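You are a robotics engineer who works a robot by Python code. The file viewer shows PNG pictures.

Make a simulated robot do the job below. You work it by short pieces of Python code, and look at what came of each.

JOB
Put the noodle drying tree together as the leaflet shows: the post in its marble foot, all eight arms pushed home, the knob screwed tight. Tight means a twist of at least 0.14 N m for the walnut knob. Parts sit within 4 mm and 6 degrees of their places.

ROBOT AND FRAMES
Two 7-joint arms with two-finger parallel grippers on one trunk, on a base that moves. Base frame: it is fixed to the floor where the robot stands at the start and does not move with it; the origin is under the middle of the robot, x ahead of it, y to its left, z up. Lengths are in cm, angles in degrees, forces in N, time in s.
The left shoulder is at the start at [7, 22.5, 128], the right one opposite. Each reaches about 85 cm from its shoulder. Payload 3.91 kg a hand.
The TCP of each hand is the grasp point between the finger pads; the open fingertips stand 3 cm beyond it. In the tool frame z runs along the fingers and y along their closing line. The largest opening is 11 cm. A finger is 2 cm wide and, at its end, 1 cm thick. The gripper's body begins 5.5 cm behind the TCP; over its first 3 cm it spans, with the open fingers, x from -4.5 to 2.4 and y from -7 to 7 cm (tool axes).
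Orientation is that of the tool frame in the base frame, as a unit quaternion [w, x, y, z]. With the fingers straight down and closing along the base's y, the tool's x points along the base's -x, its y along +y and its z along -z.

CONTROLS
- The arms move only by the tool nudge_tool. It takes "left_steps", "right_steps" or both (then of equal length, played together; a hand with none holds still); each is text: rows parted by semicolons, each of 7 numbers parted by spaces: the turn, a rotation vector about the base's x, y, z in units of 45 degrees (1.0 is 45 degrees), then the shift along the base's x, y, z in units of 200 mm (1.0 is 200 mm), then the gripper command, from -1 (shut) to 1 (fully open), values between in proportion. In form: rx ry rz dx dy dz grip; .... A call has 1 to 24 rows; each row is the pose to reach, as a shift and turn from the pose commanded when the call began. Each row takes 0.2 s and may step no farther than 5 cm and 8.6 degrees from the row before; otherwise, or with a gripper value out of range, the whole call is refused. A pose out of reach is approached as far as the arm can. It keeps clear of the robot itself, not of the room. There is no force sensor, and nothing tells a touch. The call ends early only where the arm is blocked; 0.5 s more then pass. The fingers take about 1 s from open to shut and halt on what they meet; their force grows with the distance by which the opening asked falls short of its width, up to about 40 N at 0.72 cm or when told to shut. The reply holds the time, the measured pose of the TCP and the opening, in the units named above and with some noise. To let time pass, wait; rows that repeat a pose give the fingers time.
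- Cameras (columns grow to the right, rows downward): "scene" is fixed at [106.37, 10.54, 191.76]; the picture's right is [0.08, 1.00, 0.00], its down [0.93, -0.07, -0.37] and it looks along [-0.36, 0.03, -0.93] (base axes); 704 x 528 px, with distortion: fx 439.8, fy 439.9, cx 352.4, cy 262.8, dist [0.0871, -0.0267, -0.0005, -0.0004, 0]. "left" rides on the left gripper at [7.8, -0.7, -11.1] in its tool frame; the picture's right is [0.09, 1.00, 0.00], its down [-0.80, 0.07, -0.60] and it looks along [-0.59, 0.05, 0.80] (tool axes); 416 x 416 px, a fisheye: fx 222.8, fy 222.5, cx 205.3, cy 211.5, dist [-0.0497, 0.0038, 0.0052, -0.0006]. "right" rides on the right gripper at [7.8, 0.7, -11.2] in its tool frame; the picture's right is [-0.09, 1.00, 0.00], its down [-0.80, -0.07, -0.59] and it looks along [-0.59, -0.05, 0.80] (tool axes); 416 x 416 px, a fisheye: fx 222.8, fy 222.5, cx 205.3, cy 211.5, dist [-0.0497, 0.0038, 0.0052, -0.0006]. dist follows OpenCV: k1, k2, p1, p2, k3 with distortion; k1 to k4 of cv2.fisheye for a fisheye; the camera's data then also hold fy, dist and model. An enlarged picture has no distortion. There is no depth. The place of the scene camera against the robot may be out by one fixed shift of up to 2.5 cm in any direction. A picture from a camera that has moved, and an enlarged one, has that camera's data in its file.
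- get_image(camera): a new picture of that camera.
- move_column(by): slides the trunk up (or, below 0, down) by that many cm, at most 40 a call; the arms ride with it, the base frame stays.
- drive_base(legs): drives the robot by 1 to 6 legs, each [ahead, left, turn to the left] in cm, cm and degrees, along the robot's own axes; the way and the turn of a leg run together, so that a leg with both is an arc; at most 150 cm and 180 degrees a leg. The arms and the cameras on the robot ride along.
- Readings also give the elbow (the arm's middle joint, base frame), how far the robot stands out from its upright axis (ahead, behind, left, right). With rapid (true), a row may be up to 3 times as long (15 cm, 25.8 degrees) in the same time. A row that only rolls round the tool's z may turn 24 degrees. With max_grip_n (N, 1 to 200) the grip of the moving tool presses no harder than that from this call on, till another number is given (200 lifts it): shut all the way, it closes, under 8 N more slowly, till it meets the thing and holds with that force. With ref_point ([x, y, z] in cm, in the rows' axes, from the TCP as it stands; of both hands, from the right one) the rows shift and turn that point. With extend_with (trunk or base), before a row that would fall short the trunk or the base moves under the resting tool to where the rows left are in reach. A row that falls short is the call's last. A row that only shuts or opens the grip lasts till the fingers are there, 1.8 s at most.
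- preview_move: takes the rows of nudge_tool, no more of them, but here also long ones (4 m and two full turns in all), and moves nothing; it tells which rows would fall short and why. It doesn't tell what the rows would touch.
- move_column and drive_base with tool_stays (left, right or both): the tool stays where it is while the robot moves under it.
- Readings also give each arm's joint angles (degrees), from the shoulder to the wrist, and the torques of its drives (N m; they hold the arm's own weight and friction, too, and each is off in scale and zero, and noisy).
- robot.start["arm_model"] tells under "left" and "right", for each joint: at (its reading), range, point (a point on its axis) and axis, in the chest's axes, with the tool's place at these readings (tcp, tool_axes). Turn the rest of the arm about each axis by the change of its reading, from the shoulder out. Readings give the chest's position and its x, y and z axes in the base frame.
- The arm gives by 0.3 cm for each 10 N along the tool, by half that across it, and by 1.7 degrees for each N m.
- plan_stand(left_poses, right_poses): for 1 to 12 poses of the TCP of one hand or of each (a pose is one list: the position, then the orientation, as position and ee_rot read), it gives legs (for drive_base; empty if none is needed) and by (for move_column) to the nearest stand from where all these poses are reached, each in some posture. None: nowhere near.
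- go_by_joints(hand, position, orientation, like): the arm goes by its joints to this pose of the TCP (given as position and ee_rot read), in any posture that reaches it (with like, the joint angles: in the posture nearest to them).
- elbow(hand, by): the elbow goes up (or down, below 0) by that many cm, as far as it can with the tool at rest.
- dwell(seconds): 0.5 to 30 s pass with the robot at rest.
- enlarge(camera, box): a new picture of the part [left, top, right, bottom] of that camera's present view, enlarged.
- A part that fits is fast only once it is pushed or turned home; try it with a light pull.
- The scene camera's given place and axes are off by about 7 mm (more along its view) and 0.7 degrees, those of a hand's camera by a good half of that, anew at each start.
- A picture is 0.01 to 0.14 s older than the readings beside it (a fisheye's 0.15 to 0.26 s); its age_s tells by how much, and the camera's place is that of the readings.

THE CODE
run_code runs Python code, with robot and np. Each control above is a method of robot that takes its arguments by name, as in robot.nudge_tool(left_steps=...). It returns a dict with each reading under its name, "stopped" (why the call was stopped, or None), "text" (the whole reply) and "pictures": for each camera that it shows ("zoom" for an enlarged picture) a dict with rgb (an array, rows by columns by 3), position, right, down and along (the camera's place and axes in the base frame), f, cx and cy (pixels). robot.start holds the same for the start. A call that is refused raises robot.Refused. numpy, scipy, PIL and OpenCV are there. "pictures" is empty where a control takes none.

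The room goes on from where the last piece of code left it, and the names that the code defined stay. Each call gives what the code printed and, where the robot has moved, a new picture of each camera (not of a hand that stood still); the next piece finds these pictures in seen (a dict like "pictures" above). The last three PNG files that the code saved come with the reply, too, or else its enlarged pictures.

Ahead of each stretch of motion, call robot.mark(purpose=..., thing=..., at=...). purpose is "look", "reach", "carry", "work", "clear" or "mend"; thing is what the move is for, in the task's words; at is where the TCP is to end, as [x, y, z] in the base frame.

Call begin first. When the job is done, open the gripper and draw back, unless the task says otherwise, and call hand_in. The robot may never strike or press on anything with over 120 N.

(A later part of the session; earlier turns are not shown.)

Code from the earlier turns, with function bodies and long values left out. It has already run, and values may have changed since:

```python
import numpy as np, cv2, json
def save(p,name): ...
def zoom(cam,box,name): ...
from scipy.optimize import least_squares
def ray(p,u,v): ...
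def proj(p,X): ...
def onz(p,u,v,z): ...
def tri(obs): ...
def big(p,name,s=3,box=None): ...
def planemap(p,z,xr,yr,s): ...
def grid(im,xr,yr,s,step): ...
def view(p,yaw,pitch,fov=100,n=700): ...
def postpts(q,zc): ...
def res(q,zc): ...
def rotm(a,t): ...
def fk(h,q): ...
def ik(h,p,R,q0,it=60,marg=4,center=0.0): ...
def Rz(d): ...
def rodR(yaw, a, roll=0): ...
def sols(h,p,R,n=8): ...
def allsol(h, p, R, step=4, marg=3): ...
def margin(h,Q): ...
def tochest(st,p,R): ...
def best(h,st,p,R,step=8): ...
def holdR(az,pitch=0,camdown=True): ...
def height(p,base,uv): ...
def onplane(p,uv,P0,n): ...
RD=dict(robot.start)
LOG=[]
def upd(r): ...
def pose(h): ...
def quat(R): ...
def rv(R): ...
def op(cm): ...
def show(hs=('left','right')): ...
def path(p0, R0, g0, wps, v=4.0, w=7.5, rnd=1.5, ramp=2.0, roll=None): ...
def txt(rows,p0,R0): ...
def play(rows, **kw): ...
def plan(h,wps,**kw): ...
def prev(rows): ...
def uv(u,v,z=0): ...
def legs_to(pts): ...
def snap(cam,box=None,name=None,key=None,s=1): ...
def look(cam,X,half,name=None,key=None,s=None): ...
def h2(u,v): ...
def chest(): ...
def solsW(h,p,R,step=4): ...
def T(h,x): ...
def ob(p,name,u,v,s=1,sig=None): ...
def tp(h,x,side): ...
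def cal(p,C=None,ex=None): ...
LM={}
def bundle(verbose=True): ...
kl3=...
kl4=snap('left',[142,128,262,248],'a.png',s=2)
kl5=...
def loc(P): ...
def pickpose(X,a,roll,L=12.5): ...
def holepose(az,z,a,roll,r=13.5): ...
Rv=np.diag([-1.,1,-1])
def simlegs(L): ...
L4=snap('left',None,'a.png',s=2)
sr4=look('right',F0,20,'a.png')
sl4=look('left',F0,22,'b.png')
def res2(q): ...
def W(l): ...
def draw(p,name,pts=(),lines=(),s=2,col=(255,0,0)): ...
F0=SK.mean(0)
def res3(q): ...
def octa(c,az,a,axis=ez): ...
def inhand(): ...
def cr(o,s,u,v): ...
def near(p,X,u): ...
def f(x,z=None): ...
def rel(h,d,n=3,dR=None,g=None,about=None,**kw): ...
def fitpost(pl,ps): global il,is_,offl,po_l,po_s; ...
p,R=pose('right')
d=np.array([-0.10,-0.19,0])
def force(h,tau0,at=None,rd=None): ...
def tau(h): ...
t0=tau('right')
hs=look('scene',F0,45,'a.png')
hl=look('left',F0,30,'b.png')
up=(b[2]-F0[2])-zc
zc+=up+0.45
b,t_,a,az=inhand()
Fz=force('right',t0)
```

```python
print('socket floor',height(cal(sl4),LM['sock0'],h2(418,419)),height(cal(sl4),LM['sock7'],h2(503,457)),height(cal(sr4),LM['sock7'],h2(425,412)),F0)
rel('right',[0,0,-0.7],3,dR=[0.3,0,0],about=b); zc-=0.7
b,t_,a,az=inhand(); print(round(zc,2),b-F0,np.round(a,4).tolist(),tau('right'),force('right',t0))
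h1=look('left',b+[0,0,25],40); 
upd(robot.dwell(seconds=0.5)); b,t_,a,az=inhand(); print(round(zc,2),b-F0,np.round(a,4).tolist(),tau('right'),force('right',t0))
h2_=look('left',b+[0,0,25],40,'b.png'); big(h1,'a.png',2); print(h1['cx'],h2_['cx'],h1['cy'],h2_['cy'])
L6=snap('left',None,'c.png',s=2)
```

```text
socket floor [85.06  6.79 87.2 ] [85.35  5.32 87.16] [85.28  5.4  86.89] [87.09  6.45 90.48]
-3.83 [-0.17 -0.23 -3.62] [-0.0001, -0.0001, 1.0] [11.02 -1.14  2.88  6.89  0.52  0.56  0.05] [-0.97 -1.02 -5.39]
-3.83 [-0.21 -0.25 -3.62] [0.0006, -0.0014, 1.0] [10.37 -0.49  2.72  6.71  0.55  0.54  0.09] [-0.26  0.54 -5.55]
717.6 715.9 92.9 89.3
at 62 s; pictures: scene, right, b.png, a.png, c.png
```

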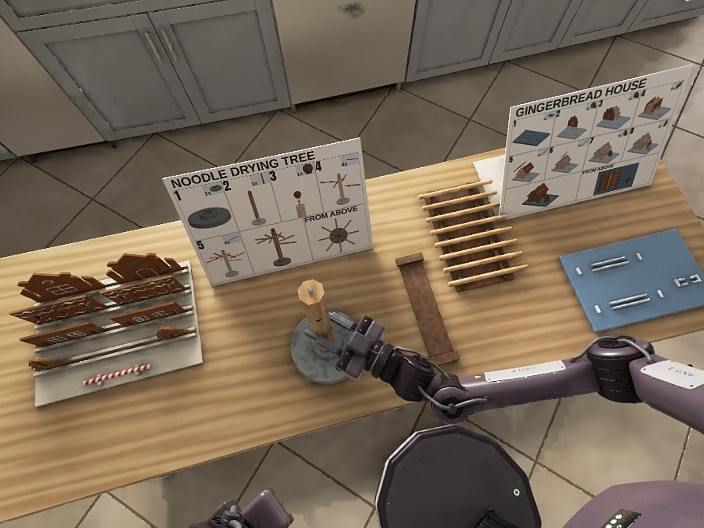

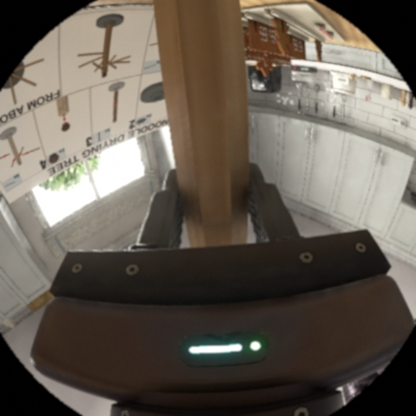

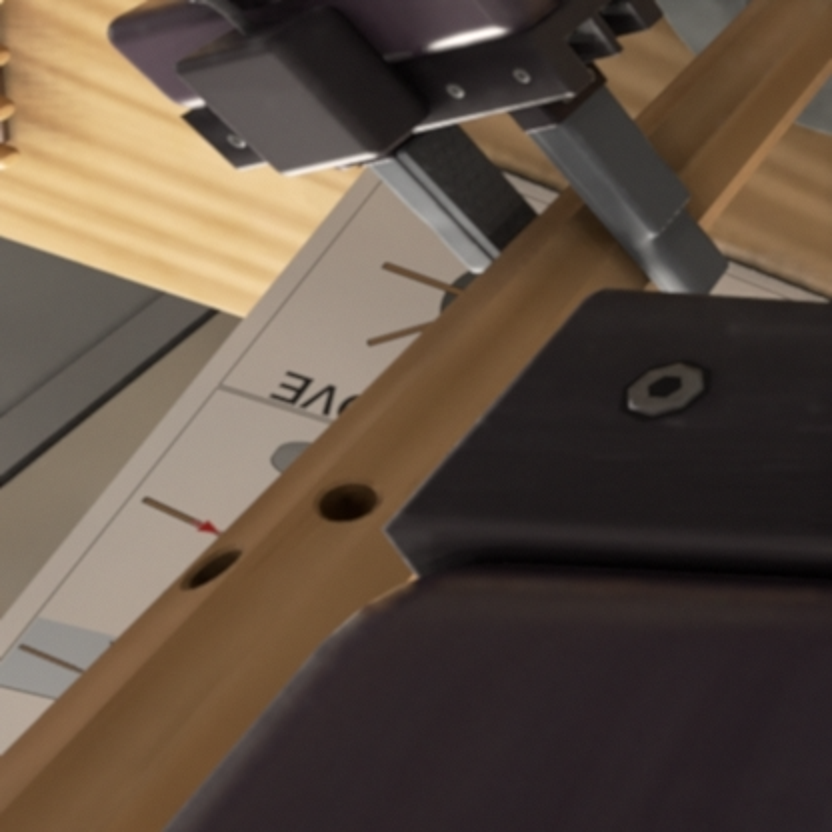

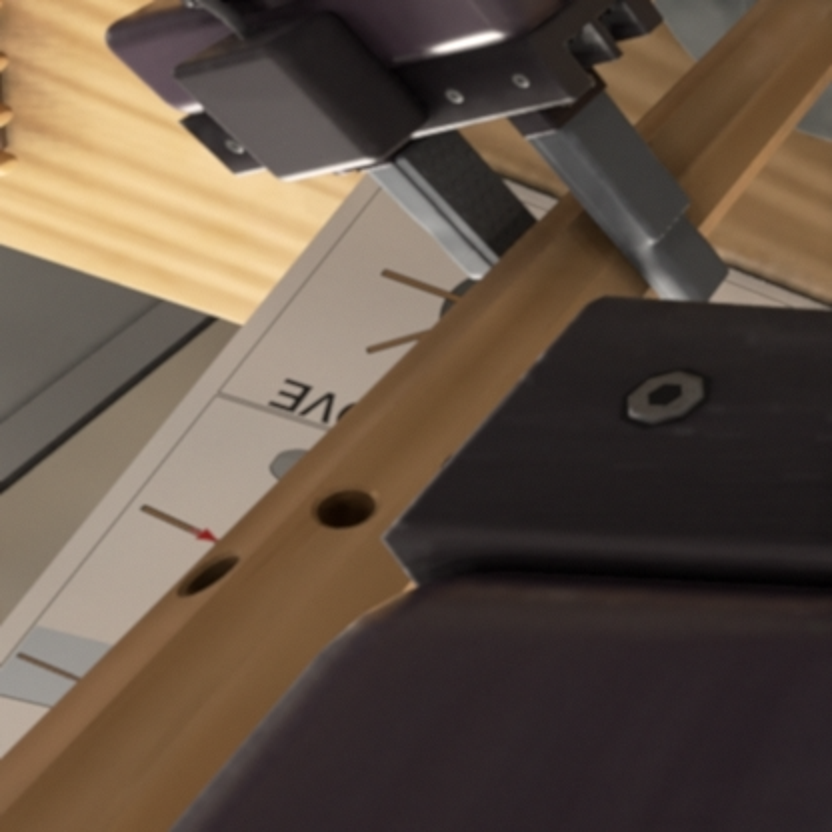

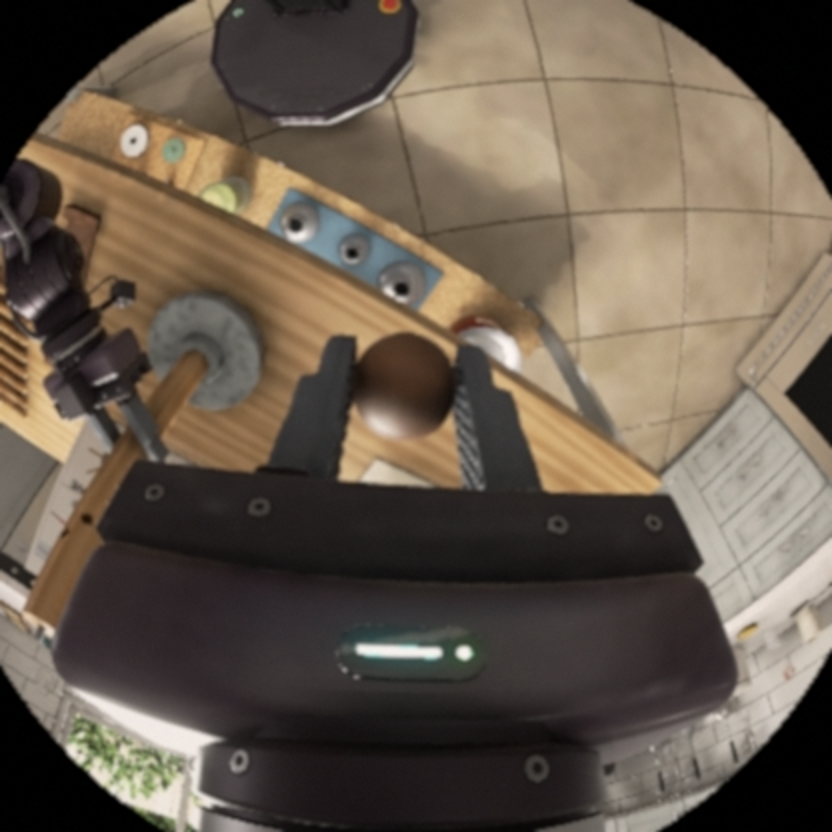

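```python
b,t_,a,az=inhand(); print(t_)
sl6=snap('left',[0,285,50,335]); O2=octa(t_,az,1.895,a); draw(sl6,'a.png',list(O2)+[t_,t_+1.5*a])
ss6=look('scene',t_,24); draw(ss6,'b.png',list(O2)+[t_,t_+1.5*a],s=1)
print([np.round(proj(cal(ss6),x)).tolist() for x in O2]);print([np.round(proj(cal(sl6),x)*2+.5).tolist() for x in O2])
for z in (133,131,129.5):
    A=np.vstack([solsW('left',[t_[0],t_[1],z],Rz(y)@Rv) for y in (0,90)]); A=A[(A[:,6]>0)|True]; A=A[np.argsort(A[:,1])]; print(z);print(np.round(A[::max(1,len(A)//8)]))
```

```text
[ 86.91   6.15 127.9 ]
[[473.0, 193.0], [446.0, 89.0], [350.0, 36.0], [240.0, 64.0], [180.0, 157.0], [205.0, 263.0], [302.0, 317.0], [414.0, 288.0]]
[[335.0, 127.0], [343.0, 140.0], [381.0, 153.0], [426.0, 160.0], [455.0, 157.0], [452.0, 146.0], [416.0, 132.0], [366.0, 123.0]]
133
[[ 134.   -6. -143.   67.  -51.   61.  -53.   29.   18.   20.]
 [ 133.   -6. -141.   65.  -57.   60.  -57.   29.   18.   19.]
 [ 133.   -6. -140.   65.  -57.   60.   33.   29.   18.   19.]
 [ 131.   -5. -138.   64.  -62.   58.  -61.   30.   18.   19.]
 [ 129.   -5. -135.   62.  -67.   56.  -65.   30.   18.   18.]
 [ 129.   -5. -135.   61.  -68.   56.   24.   31.   18.   18.]
 [ 127.   -4. -132.   59.  -73.   54.  -69.   31.   19.   17.]
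 [ 126.   -4. -130.   58.  -76.   52.  -71.   31.   19.   17.]
 [ 125.   -4. -128.   57.  -78.   50.  -73.   32.   19.   16.]]
131
[[ 133.   -5. -143.   69.  -49.   59.   39.   29.   18.   19.]
 [ 131.   -5. -140.   67.  -55.   57.   35.   30.   19.   19.]
 [ 130.   -4. -138.   66.  -59.   56.   32.   30.   19.   18.]
 [ 130.   -4. -137.   65.  -60.   56.   31.   30.   19.   18.]
 [ 128.   -3. -134.   63.  -66.   53.   27.   31.   19.   17.]
 [ 127.   -3. -132.   62.  -68.   52.  -65.   31.   19.   17.]
 [ 125.   -3. -130.   61.  -71.   50.   23.   32.   19.   16.]
 [ 124.   -2. -127.   59.  -75.   48.  -70.   32.   19.   16.]
 [ 123.   -2. -126.   59.  -77.   47.   19.   32.   20.   15.]
 [ 121.   -2. -123.   57.  -81.   44.   17.   33.   20.   15.]]
129.5
[[ 132.   -5. -144.   70.  -47.   57.  -49.   30.   18.   19.]
 [ 131.   -5. -141.   69.  -52.   56.   38.   30.   19.   18.]
 [ 130.   -4. -141.   68.  -52.   56.  -53.   30.   19.   18.]
 [ 129.   -4. -138.   67.  -58.   54.  -57.   31.   19.   18.]
 [ 127.   -3. -135.   65.  -63.   52.  -60.   31.   19.   17.]
 [ 127.   -3. -134.   65.  -64.   52.  -61.   31.   19.   17.]
 [ 124.   -2. -131.   63.  -69.   49.  -65.   32.   20.   16.]
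 [ 124.   -2. -129.   62.  -71.   48.   24.   32.   20.   16.]
 [ 122.   -1. -126.   60.  -75.   45.  -69.   33.   20.   15.]
 [ 121.   -1. -125.   60.  -77.   44.  -70.   33.   20.   15.]
 [ 119.   -1. -121.   58.  -81.   40.  -73.   33.   20.   14.]]
at 62 s; pictures: a.png, b.png
```

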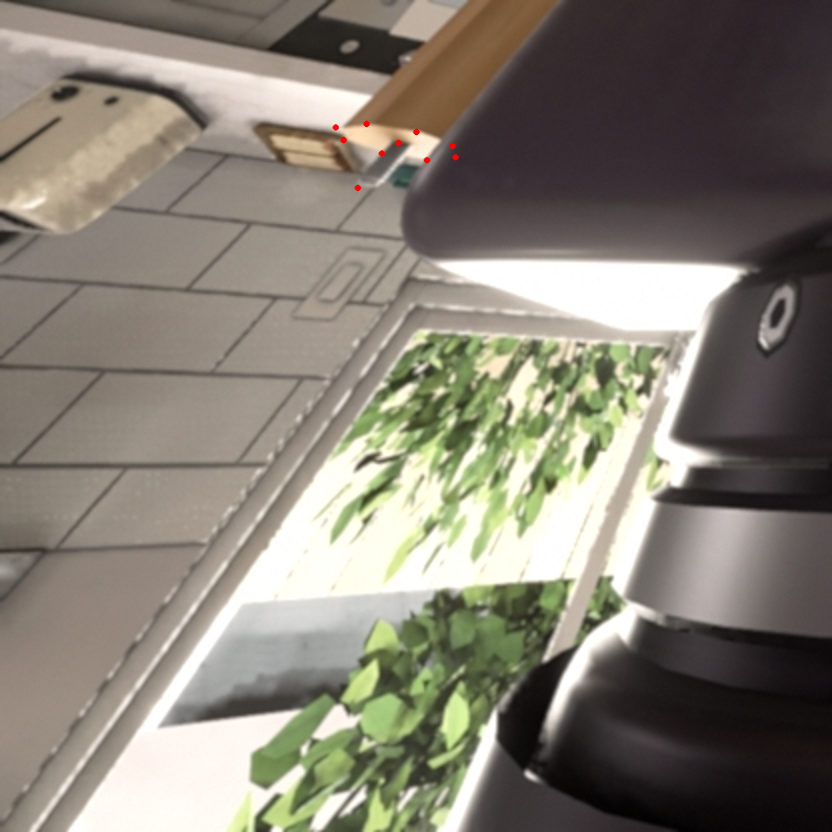

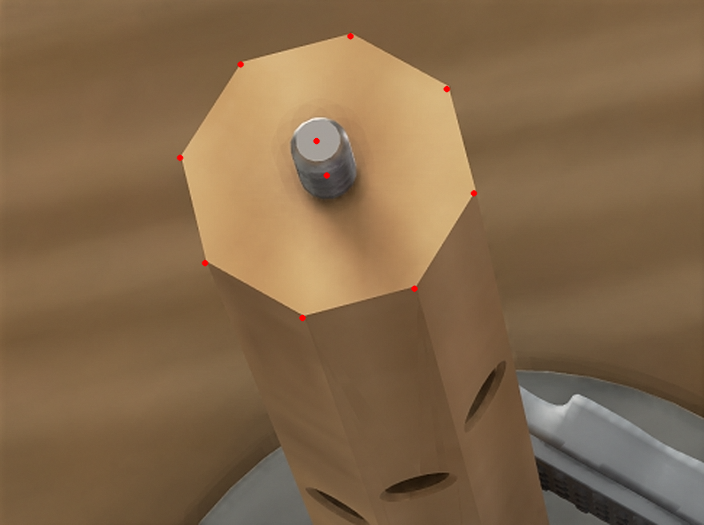

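```python
TOP=np.array([86.93,6.18,127.9])
def fkW(h,q):
    c,C=chest(); x,R,P,A=fk(h,q); return c+C@x,C@R,c+P@C.T
q0=np.array(RD['left_joint angles'])
# yaw that gives q7 = 160 over the stud
for y in range(0,360,15):
    A=solsW('left',TOP+[0,0,6],Rz(y)@Rv); 
    if len(A): i=np.abs(A[:,4]+60).argmin(); print(y,np.round(A[i]))
def jpath(h,q0,q1,n=10):
    for t in np.linspace(0,1,n+1):
        x,R,P=fkW(h,q0+(q1-q0)*t); print(round(t,1),loc(x),R[:,2],'elbow',loc(P[3]))
```

```text
0 [ 132.   -6. -139.   63.  -62.   60.  -61.   30.   18.   19.]
15 [ 133.   -6. -140.   64.  -60.   61.  -45.   29.   18.   19.]
30 [ 133.   -6. -140.   64.  -59.   61.  -29.   29.   18.   19.]
45 [ 132.   -6. -139.   63.  -62.   60.  -16.   30.   18.   19.]
60 [ 132.   -6. -139.   63.  -62.   60.   -1.   30.   18.   19.]
75 [ 133.   -6. -140.   64.  -60.   61.   15.   29.   18.   19.]
90 [ 133.   -6. -140.   64.  -59.   61.   31.   29.   18.   19.]
105 [ 132.   -6. -139.   63.  -62.   60.   44.   30.   18.   19.]
120 [ 132.   -6. -139.   63.  -62.   60.   59.   30.   18.   19.]
135 [ 133.   -6. -140.   64.  -60.   61.   75.   29.   18.   19.]
150 [ 133.   -6. -140.   64.  -59.   61.   91.   29.   18.   19.]
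165 [ 132.   -6. -139.   63.  -62.   60.  104.   30.   18.   19.]
180 [ 132.   -6. -139.   63.  -62.   60.  119.   30.   18.   19.]
195 [ 133.   -6. -140.   64.  -60.   61.  135.   29.   18.   19.]
210 [ 133.   -6. -140.   64.  -59.   61.  151.   29.   18.   19.]
225 [ 132.   -6. -139.   63.  -62.   60.  164.   30.   18.   19.]
240 [ 127.   -5. -130.   56.  -78.   53.  167.   31.   18.   17.]
255 [ 133.   -6. -140.   64.  -60.   61. -165.   29.   18.   19.]
270 [ 133.   -6. -140.   64.  -59.   61. -149.   29.   18.   19.]
285 [ 132.   -6. -139.   63.  -62.   60. -136.   30.   18.   19.]
300 [ 132.   -6. -139.   63.  -62.   60. -121.   30.   18.   19.]
315 [ 133.   -6. -140.   64.  -60.   61. -105.   29.   18.   19.]
330 [ 133.   -6. -140.   64.  -59.   61.  -89.   29.   18.   19.]
345 [ 132.   -6. -139.   63.  -62.   60.  -76.   30.   18.   19.]
at 62 s; pictures: none, as the robot has not moved
```

```python
Rkn=Rz(216)@Rv
for l in ([-20,14,138],[-15,20,137]):
    A=solsW('left',W(l),Rkn); A=A[A[:,1]<90]; i=margin('left',np.c_[A[:,:6],0*A[:,0]]).argmax(); print(l,np.round(A[i])); jpath('left',q0,A[i,:7])
```

```text
[-20, 14, 138] [ 154.   35. -139.  102.  -78.   46.  139.   19.   39.   22.]
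0.0 [-28.36  13.75 124.76] [-0. -0. -1.] elbow [-55.88  20.05 159.04]
0.1 [-30.48  18.1  126.43] [-0.12  0.06 -0.99] elbow [-62.35  20.12 156.71]
0.2 [-31.33  19.38 126.42] [-0.26  0.16 -0.95] elbow [-66.38  20.48 152.34]
0.3 [-30.1   18.15 125.76] [-0.38  0.29 -0.88] elbow [-67.39  21.32 147.32]
0.4 [-27.21  15.1  125.53] [-0.44  0.43 -0.79] elbow [-65.46  22.58 143.17]
0.5 [-23.88  11.05 126.16] [-0.42  0.54 -0.73] elbow [-61.35  23.9  141.17]
0.6 [-21.19   7.12 127.32] [-0.33  0.6  -0.73] elbow [-56.28  24.78 142.01]
0.7 [-19.54   4.65 128.54] [-0.21  0.58 -0.79] elbow [-51.62  24.65 145.71]
0.8 [-18.75   4.83 130.  ] [-0.11  0.45 -0.89] elbow [-48.58  23.07 151.57]
0.9 [-18.68   8.16 132.74] [-0.04  0.25 -0.97] elbow [-47.96  19.8  158.43]
1.0 [-19.98  14.   138.15] [-0. -0. -1.] elbow [-50.02  14.84 164.89]
[-15, 20, 137] [ 144.  -18.  138.   85.   69.   52. -145.   25.   14.   23.]
0.0 [-28.36  13.75 124.76] [-0. -0. -1.] elbow [-55.88  20.05 159.04]
0.1 [-17.98  10.89 144.33] [-0.68  0.07 -0.73] elbow [-63.1   20.72 155.02]
0.2 [-23.53   7.84 169.02] [-0.98  0.2  -0.1 ] elbow [-66.67  21.44 148.55]
0.3 [-45.39   5.56 185.42] [-0.75  0.41  0.52] elbow [-65.79  22.42 141.68]
0.4 [-73.56   6.38 183.85] [-0.16  0.63  0.76] elbow [-60.78  23.42 136.59]
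0.5 [-93.54  12.16 164.95] [0.43 0.73 0.53] elbow [-52.95  23.82 134.98]
0.6 [-95.27  21.97 139.25] [0.75 0.66 0.  ] elbow [-44.31  22.79 137.54]
0.7 [-78.76  31.67 120.1 ] [ 0.72  0.47 -0.52] elbow [-36.96  19.59 143.75]
0.8 [-52.92  35.99 115.33] [ 0.46  0.26 -0.85] elbow [-32.53  13.82 151.96]
0.9 [-29.22  31.77 123.62] [ 0.18  0.11 -0.98] elbow [-31.71   5.66 159.89]
1.0 [-14.98  19.99 137.17] [-0. -0. -1.] elbow [-34.05  -4.11 165.32]
at 62 s; pictures: none, as the robot has not moved
```

```python
l=[-19,10,138]
A=solsW('left',W(l),Rkn); A=A[(A[:,1]<90)&(A[:,2]<0)&(A[:,6]>0)]; i=margin('left',np.c_[A[:,:6],0*A[:,0]]).argmax(); print(np.round(A[i])); jpath('left',q0,A[i,:7],5)
robot.mark(purpose='carry',thing='walnut knob',at=(TOP+[0,0,4.9]).tolist())
try:
    r=upd(robot.go_by_joints(hand='left',position=W(l).tolist(),orientation=quat(Rkn),like=A[i,:7].tolist())); show()
    rows={'left':plan('left',[(TOP+[0,0,8.5],Rkn,-1),(TOP+[0,0,5.7],Rkn,-1)],v=3)}
    r=prev(rows)
    if 'every row' in r['text']:
        rows['left']+=rows['left'][-1:]
        play(rows); show()
except robot.Refused as e: print('refused',e)
```

```text
[ 154.   32. -136.  105.  -74.   48.  148.   19.   37.   23.]
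0.0 [-28.36  13.75 124.76] [-0. -0. -1.] elbow [-55.88  20.05 159.04]
0.2 [-30.77  18.61 126.58] [-0.28  0.18 -0.94] elbow [-66.38  20.6  152.01]
0.4 [-26.08  13.49 126.45] [-0.46  0.46 -0.76] elbow [-64.96  22.79 142.7 ]
0.6 [-20.27   4.42 128.95] [-0.33  0.64 -0.7 ] elbow [-55.17  24.84 141.98]
0.8 [-18.29   1.1  131.2 ] [-0.1   0.48 -0.87] elbow [-47.31  22.57 152.26]
1.0 [-18.98  10.   138.14] [-0. -0. -1.] elbow [-49.07  13.46 165.89]
refused it found no way there; nothing moved
at 62 s; pictures: scene
```

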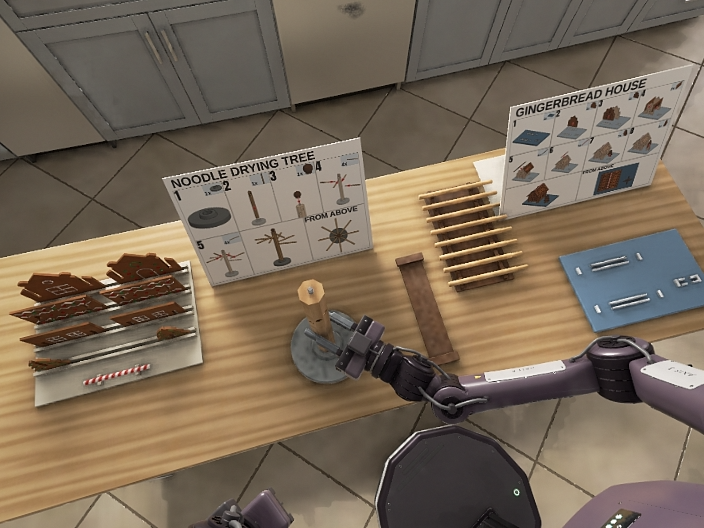

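```python
prev({'left':plan('left',[(W([-20,10,138]),Rkn,-1),(TOP+[0,0,8.5],Rkn,-1),(TOP+[0,0,5.7],Rkn,-1)],v=3)})
print(robot.plan_stand(left_poses=[(TOP+[0,0,5.7]).tolist()+quat(Rkn)])['text'])
for l in ([-20,14,136],[-15,14,134],[-12,18,134],[-8,20,134],[-18,5,134],[-14,10,136]):
    A=solsW('left',W(l),Rkn); A=A[(A[:,1]<90)&(A[:,2]<0)&(A[:,6]>0)]
    if len(A): m=margin('left',np.c_[A[:,:6],0*A[:,0]]); i=m.argmax(); print(l,np.round(A[i]),m[i])
```

```text
left hand would fall short: row 8, 9, 10, 11, 12, 13, 14, 15, 16 (row 8: joint 2, 5 at its end (1 is at the shoulder); short by 1.5 cm and 0.0 degrees; another posture of the arm reaches the last pose; with extend_with the robot looks for a place from which the rows are in reach)
legs: [[7.5, 0.0, 0.0]]
by: 0.0
[-20, 14, 136] [ 153.   36. -140.  104.  -75.   44.  142.   19.   39.   22.] 6.979835935592064
[-15, 14, 134] [ 145.   29. -139.   95.  -70.   44.  143.   23.   36.   21.] 7.7190845027231205
[-12, 18, 134] [ 138.   26. -138.   81.  -76.   44.  132.   26.   34.   19.] 8.161423467013606
[-8, 20, 134] [ 131.   19. -139.   65.  -78.   48.  123.   29.   31.   18.] 5.515647007696188
[-18, 5, 134] [ 150.   29. -132.  111.  -66.   44.  162.   21.   36.   23.] 14.784733478199456
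[-14, 10, 136] [ 145.   26. -134.   95.  -72.   46.  147.   23.   34.   22.] 11.871345353871618
at 62 s; pictures: scene
```

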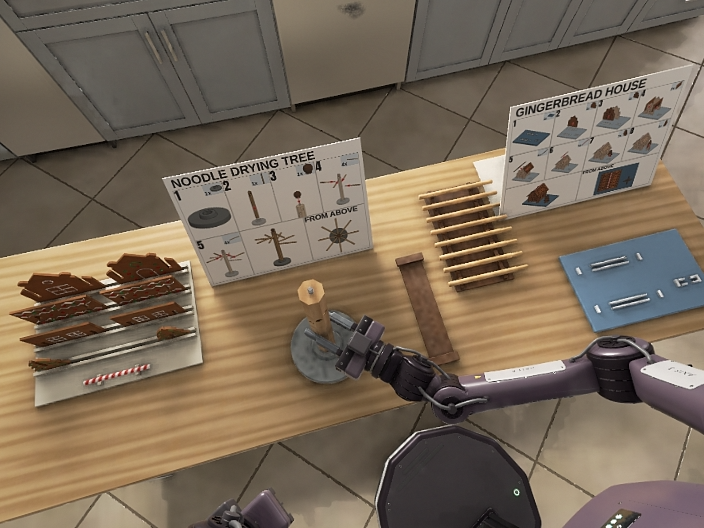

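```python
def tryjoint(h,cands):
    for p,R,like in cands:
        try:
            r=upd(robot.go_by_joints(hand=h,position=np.array(p).tolist(),orientation=quat(R),like=[float(x) for x in like])); print('went to',loc(p)); return True
        except robot.Refused as e: print('refused',loc(p),e)
    return False
C=[]
for l,y in (([-18,5,135],205),([-15,7,135],210),([-17,10,133],210)):
    R_=Rz(y)@Rv; A=solsW('left',W(l),R_); A=A[(A[:,1]<90)&(A[:,2]<0)&(A[:,6]>0)]; i=margin('left',A).argmax(); print(np.round(A[i])); C.append((W(l),R_,A[i,:7]))
    print(min(np.linalg.norm(loc(fkW('left',q0+(A[i,:7]-q0)*t)[0])[:2]) for t in np.linspace(0,1,11)))
if tryjoint('left',C): show()
```

```text
[ 149.   30. -129.  110.  -70.   44.  148.   21.   36.   22.]
17.86197669098556
[ 145.   27. -130.  101.  -72.   44.  147.   23.   35.   22.]
15.256721527647528
[ 145.   33. -132.  105.  -72.   40.  144.   23.   37.   20.]
17.308499444248554
refused [-18.   5. 135.] it found no way there; nothing moved
refused [-15.   7. 135.] it found no way there; nothing moved
refused [-17.  10. 133.] it found no way there; nothing moved
at 62 s; pictures: scene
```

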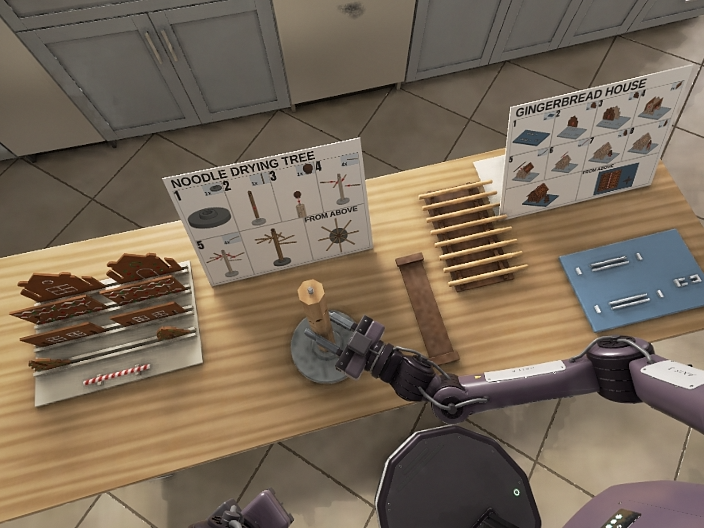

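```python
for bh in (-10,-5,0,5,10,15):
    for by in (-28.6,-20):
        st=(-47.5,by,bh,142.8); o=[]
        for z in (136,131):
            A=np.vstack([allsol('left',*tochest(st,[0,0,z],Rz(y)@Rv)) for y in (0,90)]); A=A[A[:,1]>90]
            o.append(int(margin('left',np.c_[A[:,:6],0*A[:,0]]).max()) if len(A) else -1)
        print(st,o,int(best('right',st,[-.8,-.8,107],holdR(225))[0]))
for l in ([-28,14,124.5],[-28,8,124.5],[-22,10,124],[-20,20,122],[-15,20,120],[-20,10,128]):
    A=solsW('left',W(l),Rkn); A=A[(A[:,1]<90)&(A[:,2]<0)&(A[:,6]>0)]
    if len(A):
        m=margin('left',A); i=m.argmax(); X=[fkW('left',q0+(A[i,:7]-q0)*t) for t in np.linspace(0,1,11)]
        print(l,np.round(A[i]),round(m[i]),'tilt',round(max(np.degrees(np.arccos(-x[1][2,2])) for x in X)),'minz',round(min(x[0][2] for x in X)))
```

```text
(-47.5, -28.6, -10, 142.8) [9, 14] 5
(-47.5, -20, -10, 142.8) [6, 11] 23
(-47.5, -28.6, -5, 142.8) [7, 11] 10
(-47.5, -20, -5, 142.8) [3, 7] 27
(-47.5, -28.6, 0, 142.8) [4, 8] 15
(-47.5, -20, 0, 142.8) [-1, 3] 32
(-47.5, -28.6, 5, 142.8) [-1, 3] 20
(-47.5, -20, 5, 142.8) [-1, -1] 36
(-47.5, -28.6, 10, 142.8) [-1, -1] 25
(-47.5, -20, 10, 142.8) [-1, -1] 40
(-47.5, -28.6, 15, 142.8) [-1, -1] 29
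(-47.5, -20, 15, 142.8) [-1, -1] 42
[-28, 8, 124.5] [ 145.   53. -135.  132.  -71.   24.  160.   19.   45.   15.] 12 tilt 33 minz 123
[-22, 10, 124] [ 136.   45. -131.  118.  -70.   24.  155.   23.   43.   15.] 14 tilt 36 minz 122
[-20, 20, 122] [ 129.   49. -133.  101.  -74.   22.  135.   24.   44.   12.] 10 tilt 33 minz 118
[-15, 20, 120] [ 122.   40. -132.   90.  -70.   24.  135.   28.   40.   12.] 14 tilt 37 minz 115
[-20, 10, 128] [ 142.   40. -134.  114.  -69.   32.  154.   22.   40.   18.] 13 tilt 40 minz 124
at 62 s; pictures: none, as the robot has not moved
```

```python
C=[]
for l in ([-20,10,128],[-22,10,124],[-28,8,124.5],[-20,20,122]):
    A=solsW('left',W(l),Rkn); A=A[(A[:,1]<90)&(A[:,2]<0)&(A[:,6]>0)]; i=margin('left',A).argmax(); C.append((W(l),Rkn,A[i,:7]))
if tryjoint('left',C): show()
```

```text
refused [-20.  10. 128.] it found no way there; nothing moved
refused [-22.  10. 124.] it found no way there; nothing moved
refused [-28.    8.  124.5] it found no way there; nothing moved
refused [-20.  20. 122.] it found no way there; nothing moved
at 62 s; pictures: scene
```

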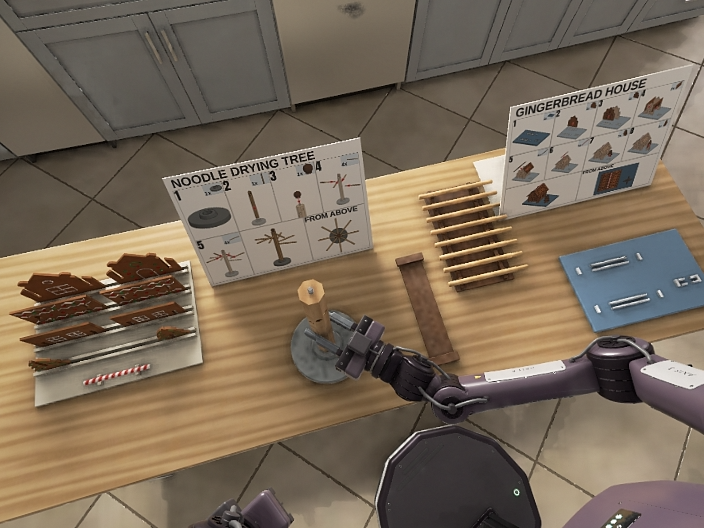

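```python
c,C_=chest(); out=[]
for x in (26,32,38):
  for y in (32,38,44,50):
    for z in (-22,-27,-32,-37):
        A=allsol('left',np.array([x,y,z]),C_.T@Rkn); A=A[(A[:,6]>60)]
        Nn=A[(A[:,1]<90)&(A[:,2]<0)]; Fl=A[A[:,1]>90]
        if len(Nn) and len(Fl):
            Nn=Nn[margin('left',Nn)>7]
            if len(Nn): i=Nn[:,1].argmax(); print((x,y,z),loc(c+C_@[x,y,z]),np.round(Nn[i,:7]),np.round(Fl[Fl[:,1].argmin(),:7]))
```

```text
(32, 32, -37) [-35.48  14.68 105.66] [ 71.  81. -93. 124. -73. -15. 131.] [-58. 107.  29. 126. -60. -10. 135.]
(32, 38, -37) [-38.14  20.06 105.65] [ 104.   88. -127.  120.  -69.  -11.  119.] [-36.  98.   9. 120. -63.  -8. 121.]
(38, 32, -32) [-30.09  17.34 110.64] [ 114.   70. -130.  118.  -71.   -1.  135.] [-62. 111.  45. 119. -69.   0. 136.]
(38, 32, -37) [-30.1   17.33 105.64] [ 72.  72. -90. 113. -76. -12. 129.] [-59. 122.  27. 116. -52.   0. 138.]
(38, 38, -32) [-32.75  22.72 110.64] [ 123.   77. -139.  113.  -72.    0.  123.] [-57. 103.  41. 113. -72.   0. 123.]
(38, 38, -37) [-32.75  22.71 105.64] [  80.   78. -100.  108.  -72.   -8.  118.] [-62. 108.  36. 110. -61.  -2. 123.]
(38, 44, -32) [-35.4   28.1  110.63] [ 125.   83. -139.  106.  -75.    0.  110.] [-55.  97.  41. 106. -75.   0. 110.]
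(38, 44, -37) [-35.41  28.09 105.63] [ 69.  83. -88. 101. -72.  -6. 107.] [-60. 101.  35. 103. -64.  -0. 111.]
(38, 50, -37) [-38.06  33.48 105.62] [ 52.  85. -69.  92. -73.  -4.  96.] [-52. 100.  26.  94. -63.   4. 101.]
at 62 s; pictures: none, as the robot has not moved
```

```python
C=[]
for xyz in ((38,32,-32),(32,32,-37),(38,32,-37),(32,38,-37)):
    A=allsol('left',np.array(xyz),C_.T@Rkn); A=A[(A[:,6]>60)&(A[:,1]<90)&(A[:,2]<0)]; i=margin('left',A).argmax()
    X=[fkW('left',q0+(A[i,:7]-q0)*t) for t in np.linspace(0,1,11)]
    print(np.round(A[i,:7]),'tilt',round(max(np.degrees(np.arccos(-x[1][2,2])) for x in X)),'minz',round(min(x[0][2] for x in X)))
    C.append((c+C_@xyz,Rkn,A[i,:7]))
if tryjoint('left',C): show()
```

```text
[ 114.   70. -130.  118.  -71.   -1.  135.] tilt 18 minz 111
[ 106.   78. -132.  125.  -66.  -12.  133.] tilt 12 minz 106
[  93.   70. -115.  114.  -69.   -8.  131.] tilt 14 minz 106
[ 104.   88. -127.  120.  -69.  -11.  119.] tilt 8 minz 106
refused [-30.09  17.34 110.64] it found no way there; nothing moved
refused [-35.48  14.68 105.66] it found no way there; nothing moved
refused [-30.1   17.33 105.64] it found no way there; nothing moved
went to [-38.14  20.06 105.65]
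left [128.22  -6.59 105.67] x [0.81 0.59 0.  ] z [-0.  0. -1.] open 3.4 q [48.7, 88.7, -70.9, 120.3, -71.0, -11.7, 119.1] elbow [155.27, -4.61, 141.7]
right [ 87.49   7.03 106.97] x [-0.  0. -1.] z [-0.56 -0.83  0.  ] open 3.79 q [19.4, 16.6, -67.6, 81.5, 42.2, -5.5, 28.3] elbow [100.35, 56.36, 115.47]
t 67.4 base [131.52, 43.29, -143.9] chest [131.43, 42.91, 142.91]
at 67 s; pictures: scene, left
```

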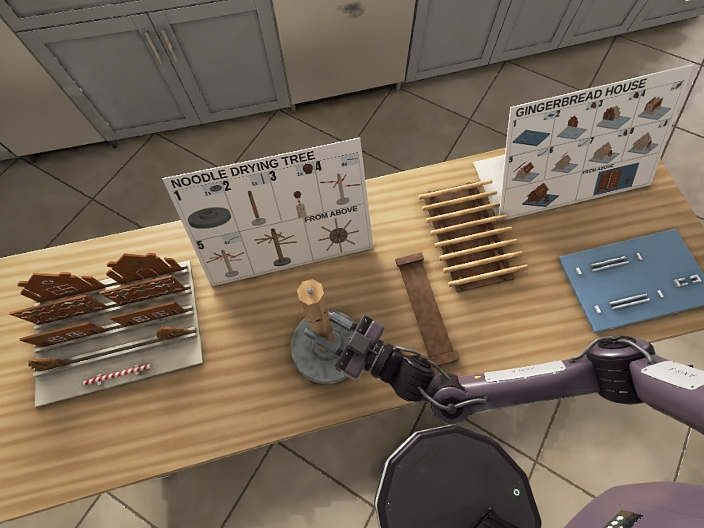

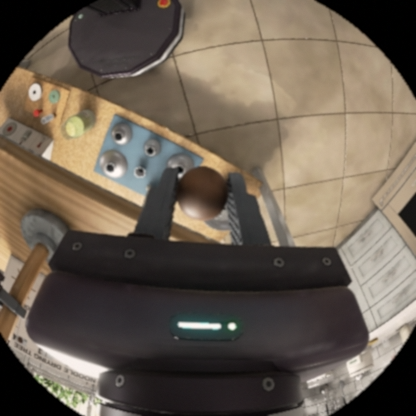

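```python
wps=[(W([-24,10,111]),Rkn,-1),(W([-12,5,132]),Rkn,-1),(TOP+[0,0,8.5],Rkn,-1),(TOP+[0,0,5.7],Rkn,-1)]
rows={'left':plan('left',wps,v=3.5)}; print(len(rows['left'])); print([np.round(loc(r[0]),1).tolist() for r in rows['left']])
r=prev(rows)
```

```text
19
[[-37.4, 19.6, 106.0], [-35.1, 18.0, 106.8], [-32.4, 16.0, 107.8], [-29.7, 14.1, 108.8], [-27.0, 12.2, 109.9], [-24.6, 10.5, 111.0], [-22.6, 9.4, 113.4], [-20.9, 8.7, 116.4], [-19.2, 8.0, 119.4], [-17.6, 7.3, 122.2], [-15.9, 6.6, 125.1], [-14.2, 5.9, 128.1], [-12.5, 5.2, 130.9], [-10.1, 4.2, 132.7], [-7.0, 3.0, 133.8], [-3.9, 1.8, 134.9], [-1.0, 0.7, 135.8], [0.2, 0.2, 134.6], [0.2, 0.2, 133.6]]
every row is in reach
at 67 s; pictures: scene
```

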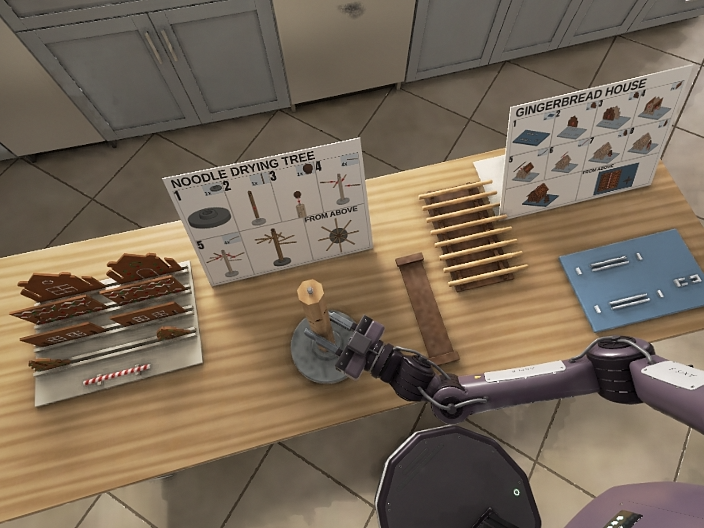

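```python
rows['left']+=rows['left'][-1:]
play(rows); show()
b,t_,a,az=inhand(); print(t_)
O2=octa(t_,az,1.895,a)
k6=snap('left',[142,108,262,228]); draw(k6,'a.png',list(O2))
s7=look('scene',t_,45); draw(s7,'b.png',list(O2)+[T('left',[0,0,1.68])],s=1)
print([np.round(proj(cal(k6),x)*2+.5).tolist() for x in O2])
```

```text
left [ 86.87   5.99 133.64] x [ 0.81  0.59 -0.  ] z [-0. -0. -1.] open 3.4 q [128.8, -3.6, -131.4, 61.0, -72.4, 53.9, 148.2] elbow [118.17, 9.43, 160.4]
right [ 87.51   7.18 107.05] x [-0. -0. -1.] z [-0.56 -0.83  0.  ] open 3.79 q [19.6, 16.7, -68.2, 81.6, 42.6, -5.5, 28.6] elbow [99.99, 56.54, 115.69]
t 72.5 base [131.52, 43.29, -143.9] chest [131.09, 42.95, 142.83]
[ 86.91   6.32 127.93]
[[306.0, 287.0], [251.0, 391.0], [289.0, 498.0], [390.0, 549.0], [500.0, 524.0], [563.0, 432.0], [538.0, 319.0], [429.0, 255.0]]
at 72 s; pictures: scene, right, left, a.png, b.png
```

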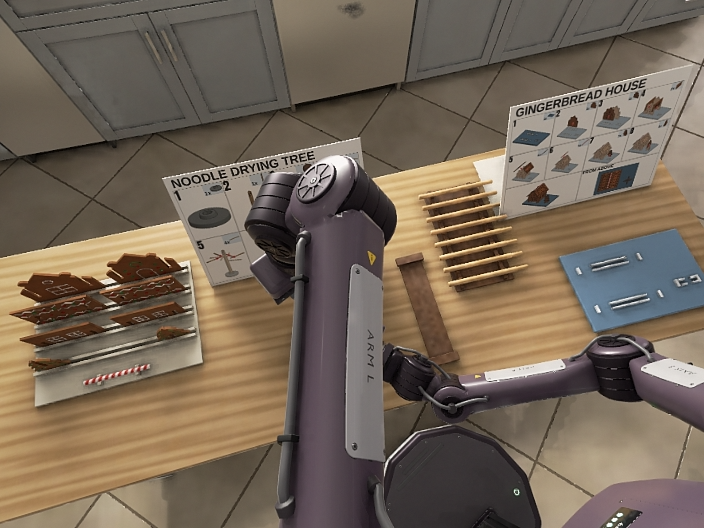

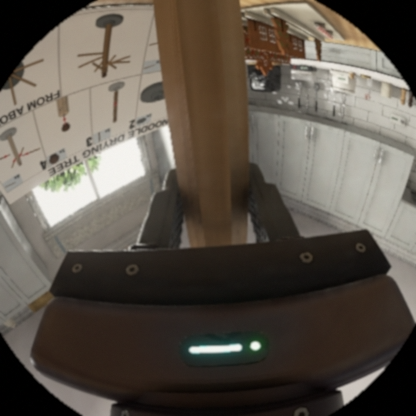

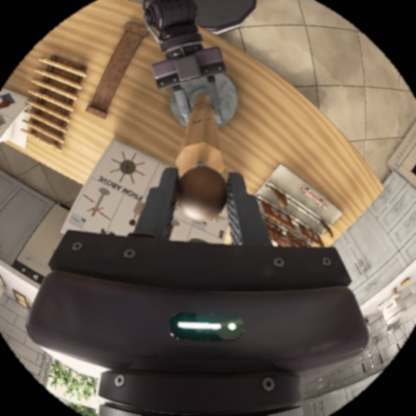

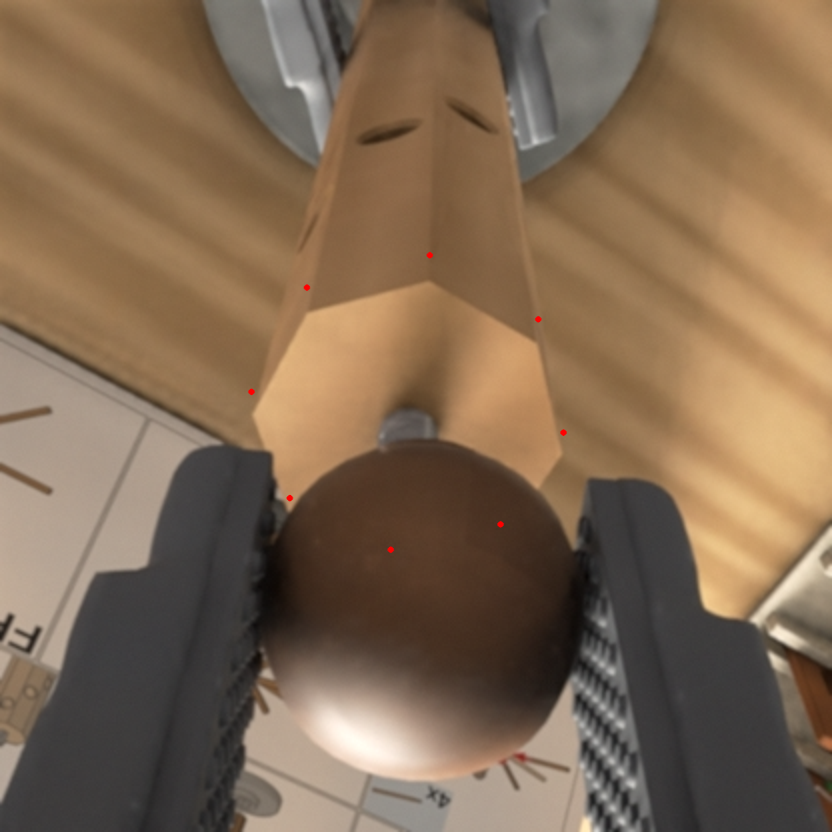

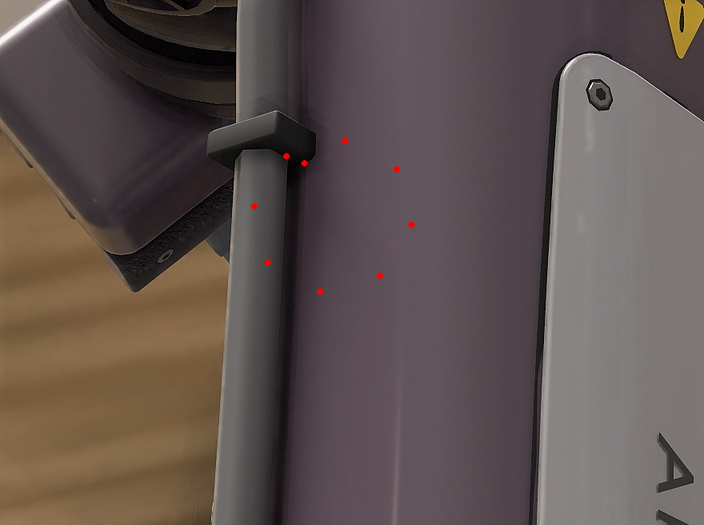

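```python
vs=[h2(*u) for u in[(309,311),(252,413),(429,281),(536,343),(561,454)]]; iv=[0,1,7,6,5]
def holept(top,axis,az1,k,r=1.895):
    A=np.radians(az1-45*(k-1)); n=np.array([np.cos(A),np.sin(A),0]); n-=axis*(n@axis); n/=np.linalg.norm(n)
    return top-axis*(6.01+1.975*k)+r*n,n
def f(x):
    ax=np.array([x[4],x[5],1]);ax/=np.linalg.norm(ax); Q=octa(x[:3],x[3],x[6],ax)
    r=list((proj(cal(k6),Q[iv])-vs).ravel()/0.7)
    r+=list(proj(cal(k6),holept(x[:3],ax,x[3],1)[0])-h2(388,131))+list(proj(cal(k6),holept(x[:3],ax,x[3],2)[0])-h2(471,116))
    return r+[(x[4]-a[0])/.004,(x[5]-a[1])/.004,(x[6]-1.895)/.005]
s=least_squares(f,np.r_[t_,az,0,0,1.895]); print(np.round(s.x,3).tolist(),s.fun,np.sqrt(np.diag(np.linalg.inv(s.jac.T@s.jac))))
p,R=pose('left'); print('top in tool',R.T@(s.x[:3]-p),'kin',R.T@(t_-p))
o,d=ray(cal(k6),*h2(422,608)); o=R.T@(o-p); d=R.T@d; print('knob in tool',o+d*(1.68-o[2])/d[2])
print(RD['left_ee_rot'],tau('left'))
```

```text
[86.696, 6.14, 127.971, 55.654, -0.006, -0.003, 1.892] [-1.05  0.01  0.09 -0.22  0.38 -0.74  0.53  0.09  0.12 -0.07  0.13  0.98 -0.26  0.9  -1.6  -1.22 -0.59] [0.03 0.02 0.08 0.27 0.   0.   0.  ]
top in tool [-0.04 -0.22  5.67] kin [ 0.24 -0.24  5.71]
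knob in tool [-0.27  0.02  1.68]
[0.0, 0.951, 0.31, -0.001] [18.48  4.38  3.57 -5.89 -0.15  0.06 -0.06]
at 72 s; pictures: none, as the robot has not moved
```

```python
k7=snap('left',[142,128,262,248],'a.png',s=2)
for p_,u in ((kl3,(398,408)),(kl4,(425,468)),(kl5,(425,467)),(k6,(422,608))):
    pp,RR=p_['tool']; o,d=ray(cal(p_),*h2(*u)); o=RR.T@(o-pp); d=RR.T@d; print(o,o+d*(1.68-o[2])/d[2],p_['f'],p_['cx'],p_['cy'])
```

```text
[  7.62  -0.36 -11.15] [0.11 0.   1.68] 712.8 212.6 274.7
[  7.65  -0.48 -11.11] [-0.18  0.09  1.68] 707.6 220.1 292.5
[  7.34  -0.48 -11.05] [-0.44  0.09  1.68] 707.6 220.1 292.5
[  7.51  -0.51 -11.1 ] [-0.27  0.02  1.68] 684.2 219.9 361.8
at 72 s; pictures: a.png
```

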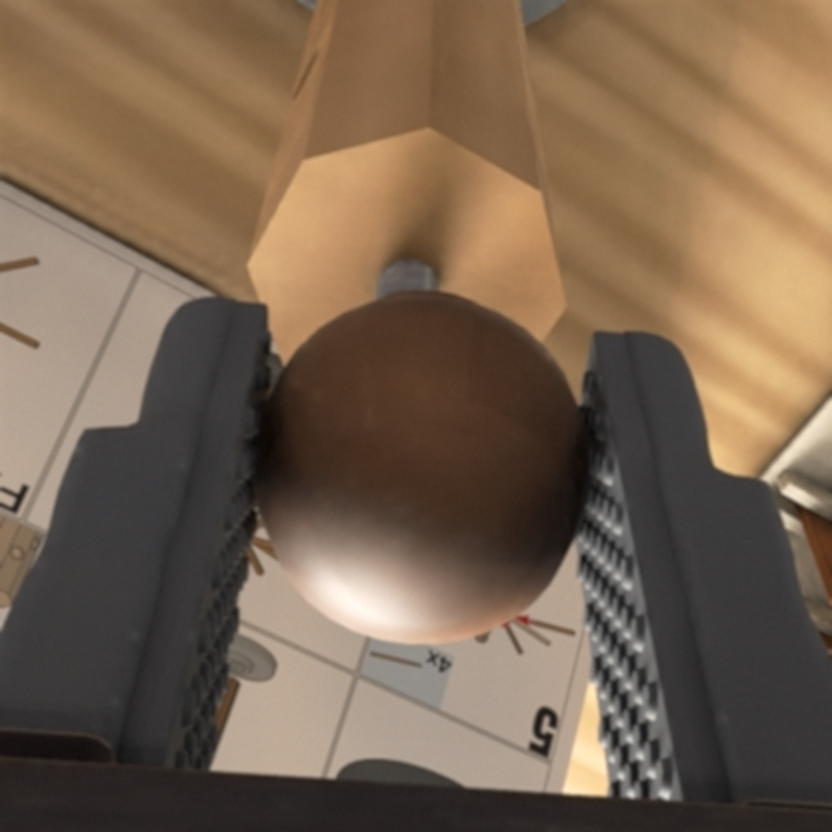

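```python
for p_ in (L4,sl4,hl,h1,h2_,sl6): print(p_['position'],p_['tool'][0],np.round(p_['along'],4).tolist())
print()
for l in LOG[-26:]: print(l['t'],l['left_position'],l['left_ee_rot'],l['chest position'],l['left_joint angles'],l['right_position'])
```

```text
[122.94   2.77 135.5 ] [117.17  -2.4  124.57] [-0.4398, -0.4004, -0.8038]
[122.94   2.77 135.5 ] [117.17  -2.4  124.57] [-0.4398, -0.4004, -0.8038]
[123.11   2.83 135.59] [117.36  -2.38 124.51] [-0.4395, -0.4014, -0.8036]
[123.1    2.84 135.49] [117.28  -2.41 124.46] [-0.4411, -0.401, -0.8029]
[123.05   2.79 135.46] [117.23  -2.45 124.42] [-0.4407, -0.4007, -0.8033]
[123.05   2.79 135.46] [117.23  -2.45 124.42] [-0.4407, -0.4007, -0.8033]

12.4 [57.27, -36.83, 98.8] [-0.001, -0.09, 0.996, 0.001] [24.79, -70.65, 125.93] [-38.7, 126.7, 26.0, 127.0, -58.6, 11.4, 151.4] [54.87, -66.57, 119.49]
14.0 [58.1, -36.64, 89.24] [0.002, -0.09, 0.996, 0.0] [24.83, -70.62, 125.93] [-57.4, 131.3, 25.2, 118.9, -46.3, 1.3, 149.4] [54.81, -66.39, 119.5]
15.3 [57.89, -36.68, 89.37] [0.0, -0.089, 0.996, 0.001] [24.83, -70.64, 125.93] [-57.2, 131.3, 25.2, 119.4, -46.6, 1.0, 149.7] [54.83, -66.41, 119.49]
17.2 [58.08, -36.63, 107.51] [0.0, -0.09, 0.996, 0.001] [24.82, -70.63, 125.93] [-25.2, 126.7, 29.3, 127.0, -68.1, 24.7, 150.1] [54.86, -66.38, 119.48]
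19.8 [57.94, -36.61, 124.39] [0.0, -0.089, 0.996, 0.001] [24.93, -70.63, 142.73] [-24.9, 126.6, 29.6, 127.0, -68.6, 25.0, 150.0] [55.01, -66.44, 136.27]
26.7 [83.0, -81.32, 124.54] [0.002, 0.849, -0.529, 0.0] [124.62, -104.0, 142.75] [-24.9, 126.5, 29.6, 126.9, -68.6, 25.2, 149.9] [112.54, -76.13, 136.42]
36.0 [117.17, -2.4, 124.57] [0.0, 0.948, 0.319, 0.0] [131.29, 42.88, 142.8] [-24.9, 126.6, 29.7, 126.9, -68.6, 25.2, 149.9] [106.39, 25.53, 136.53]
43.6 [117.25, -2.49, 124.46] [0.0, 0.948, 0.319, 0.0] [131.28, 42.84, 142.85] [-24.9, 126.5, 29.5, 127.0, -68.5, 25.1, 149.9] [79.48, 31.08, 101.6]
45.5 [117.25, -2.49, 124.46] [-0.001, 0.948, 0.319, -0.001] [131.29, 42.84, 142.85] [-24.9, 126.5, 29.6, 126.9, -68.5, 25.1, 149.9] [79.91, 31.03, 90.34]
46.8 [117.23, -2.49, 124.46] [-0.001, 0.948, 0.319, -0.001] [131.25, 42.84, 142.85] [-24.9, 126.5, 29.6, 126.9, -68.5, 25.1, 149.9] [79.68, 31.02, 90.33]
51.6 [117.23, -2.49, 124.46] [-0.001, 0.948, 0.319, -0.001] [131.21, 42.8, 142.7] [-24.9, 126.5, 29.6, 127.0, -68.6, 25.1, 149.9] [87.64, 7.33, 111.76]
52.4 [117.23, -2.53, 124.44] [-0.001, 0.948, 0.319, -0.001] [131.21, 42.78, 142.7] [-24.9, 126.5, 29.6, 127.0, -68.6, 25.1, 149.9] [87.39, 7.35, 110.62]
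53.6 [117.24, -2.52, 124.45] [-0.001, 0.948, 0.319, -0.001] [131.23, 42.79, 142.7] [-24.9, 126.5, 29.6, 127.0, -68.6, 25.1, 149.9] [87.31, 7.18, 110.03]
54.8 [117.23, -2.52, 124.45] [-0.001, 0.948, 0.319, -0.001] [131.19, 42.82, 142.6] [-24.8, 126.5, 29.6, 127.0, -68.6, 25.2, 149.9] [87.47, 7.19, 107.77]
55.4 [117.23, -2.53, 124.45] [-0.001, 0.948, 0.319, -0.001] [131.19, 42.82, 142.6] [-24.8, 126.5, 29.6, 127.0, -68.6, 25.2, 149.9] [87.48, 7.19, 107.64]
56.0 [117.24, -2.53, 124.44] [-0.001, 0.948, 0.319, -0.001] [131.2, 42.82, 142.6] [-24.8, 126.5, 29.6, 127.0, -68.6, 25.2, 149.9] [87.4, 7.24, 107.08]
56.7 [117.32, -2.41, 124.5] [-0.001, 0.948, 0.319, -0.001] [131.37, 42.88, 142.75] [-24.9, 126.5, 29.6, 126.9, -68.6, 25.2, 149.9] [87.43, 7.17, 107.08]
57.6 [117.33, -2.4, 124.49] [-0.001, 0.948, 0.319, -0.001] [131.39, 42.95, 142.72] [-25.1, 126.7, 29.6, 126.7, -68.5, 25.2, 149.8] [87.42, 7.13, 107.08]
58.2 [117.36, -2.38, 124.51] [-0.001, 0.948, 0.319, -0.001] [131.44, 42.98, 142.72] [-25.1, 126.7, 29.6, 126.7, -68.5, 25.2, 149.8] [87.44, 7.14, 107.07]
58.8 [117.35, -2.34, 124.58] [-0.001, 0.948, 0.319, -0.001] [131.67, 43.09, 142.7] [-25.3, 126.8, 29.7, 126.5, -68.4, 25.2, 149.8] [87.46, 7.19, 107.05]
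59.4 [117.35, -2.34, 124.58] [-0.001, 0.948, 0.319, -0.001] [131.72, 43.14, 142.7] [-25.4, 126.9, 29.7, 126.4, -68.3, 25.3, 149.7] [87.48, 7.18, 107.03]
60.7 [117.18, -2.6, 124.47] [-0.001, 0.948, 0.319, -0.001] [131.12, 42.72, 142.64] [-24.6, 126.5, 29.7, 127.1, -68.7, 25.3, 150.0] [87.45, 7.07, 107.44]
61.6 [117.28, -2.41, 124.46] [-0.001, 0.948, 0.319, -0.001] [131.31, 42.96, 142.79] [-24.8, 126.5, 29.6, 126.9, -68.6, 25.2, 149.9] [87.53, 7.11, 107.02]
62.1 [117.23, -2.45, 124.42] [-0.001, 0.948, 0.319, -0.001] [131.29, 42.95, 142.78] [-24.9, 126.6, 29.6, 126.8, -68.6, 25.3, 149.8] [87.51, 7.07, 107.02]
67.4 [128.22, -6.59, 105.67] [-0.001, 0.951, 0.308, 0.0] [131.43, 42.91, 142.91] [48.7, 88.7, -70.9, 120.3, -71.0, -11.7, 119.1] [87.49, 7.03, 106.97]
72.5 [86.87, 5.99, 133.64] [0.0, 0.951, 0.31, -0.001] [131.09, 42.95, 142.83] [128.8, -3.6, -131.4, 61.0, -72.4, 53.9, 148.2] [87.51, 7.18, 107.05]
at 72 s; pictures: none, as the robot has not moved
```

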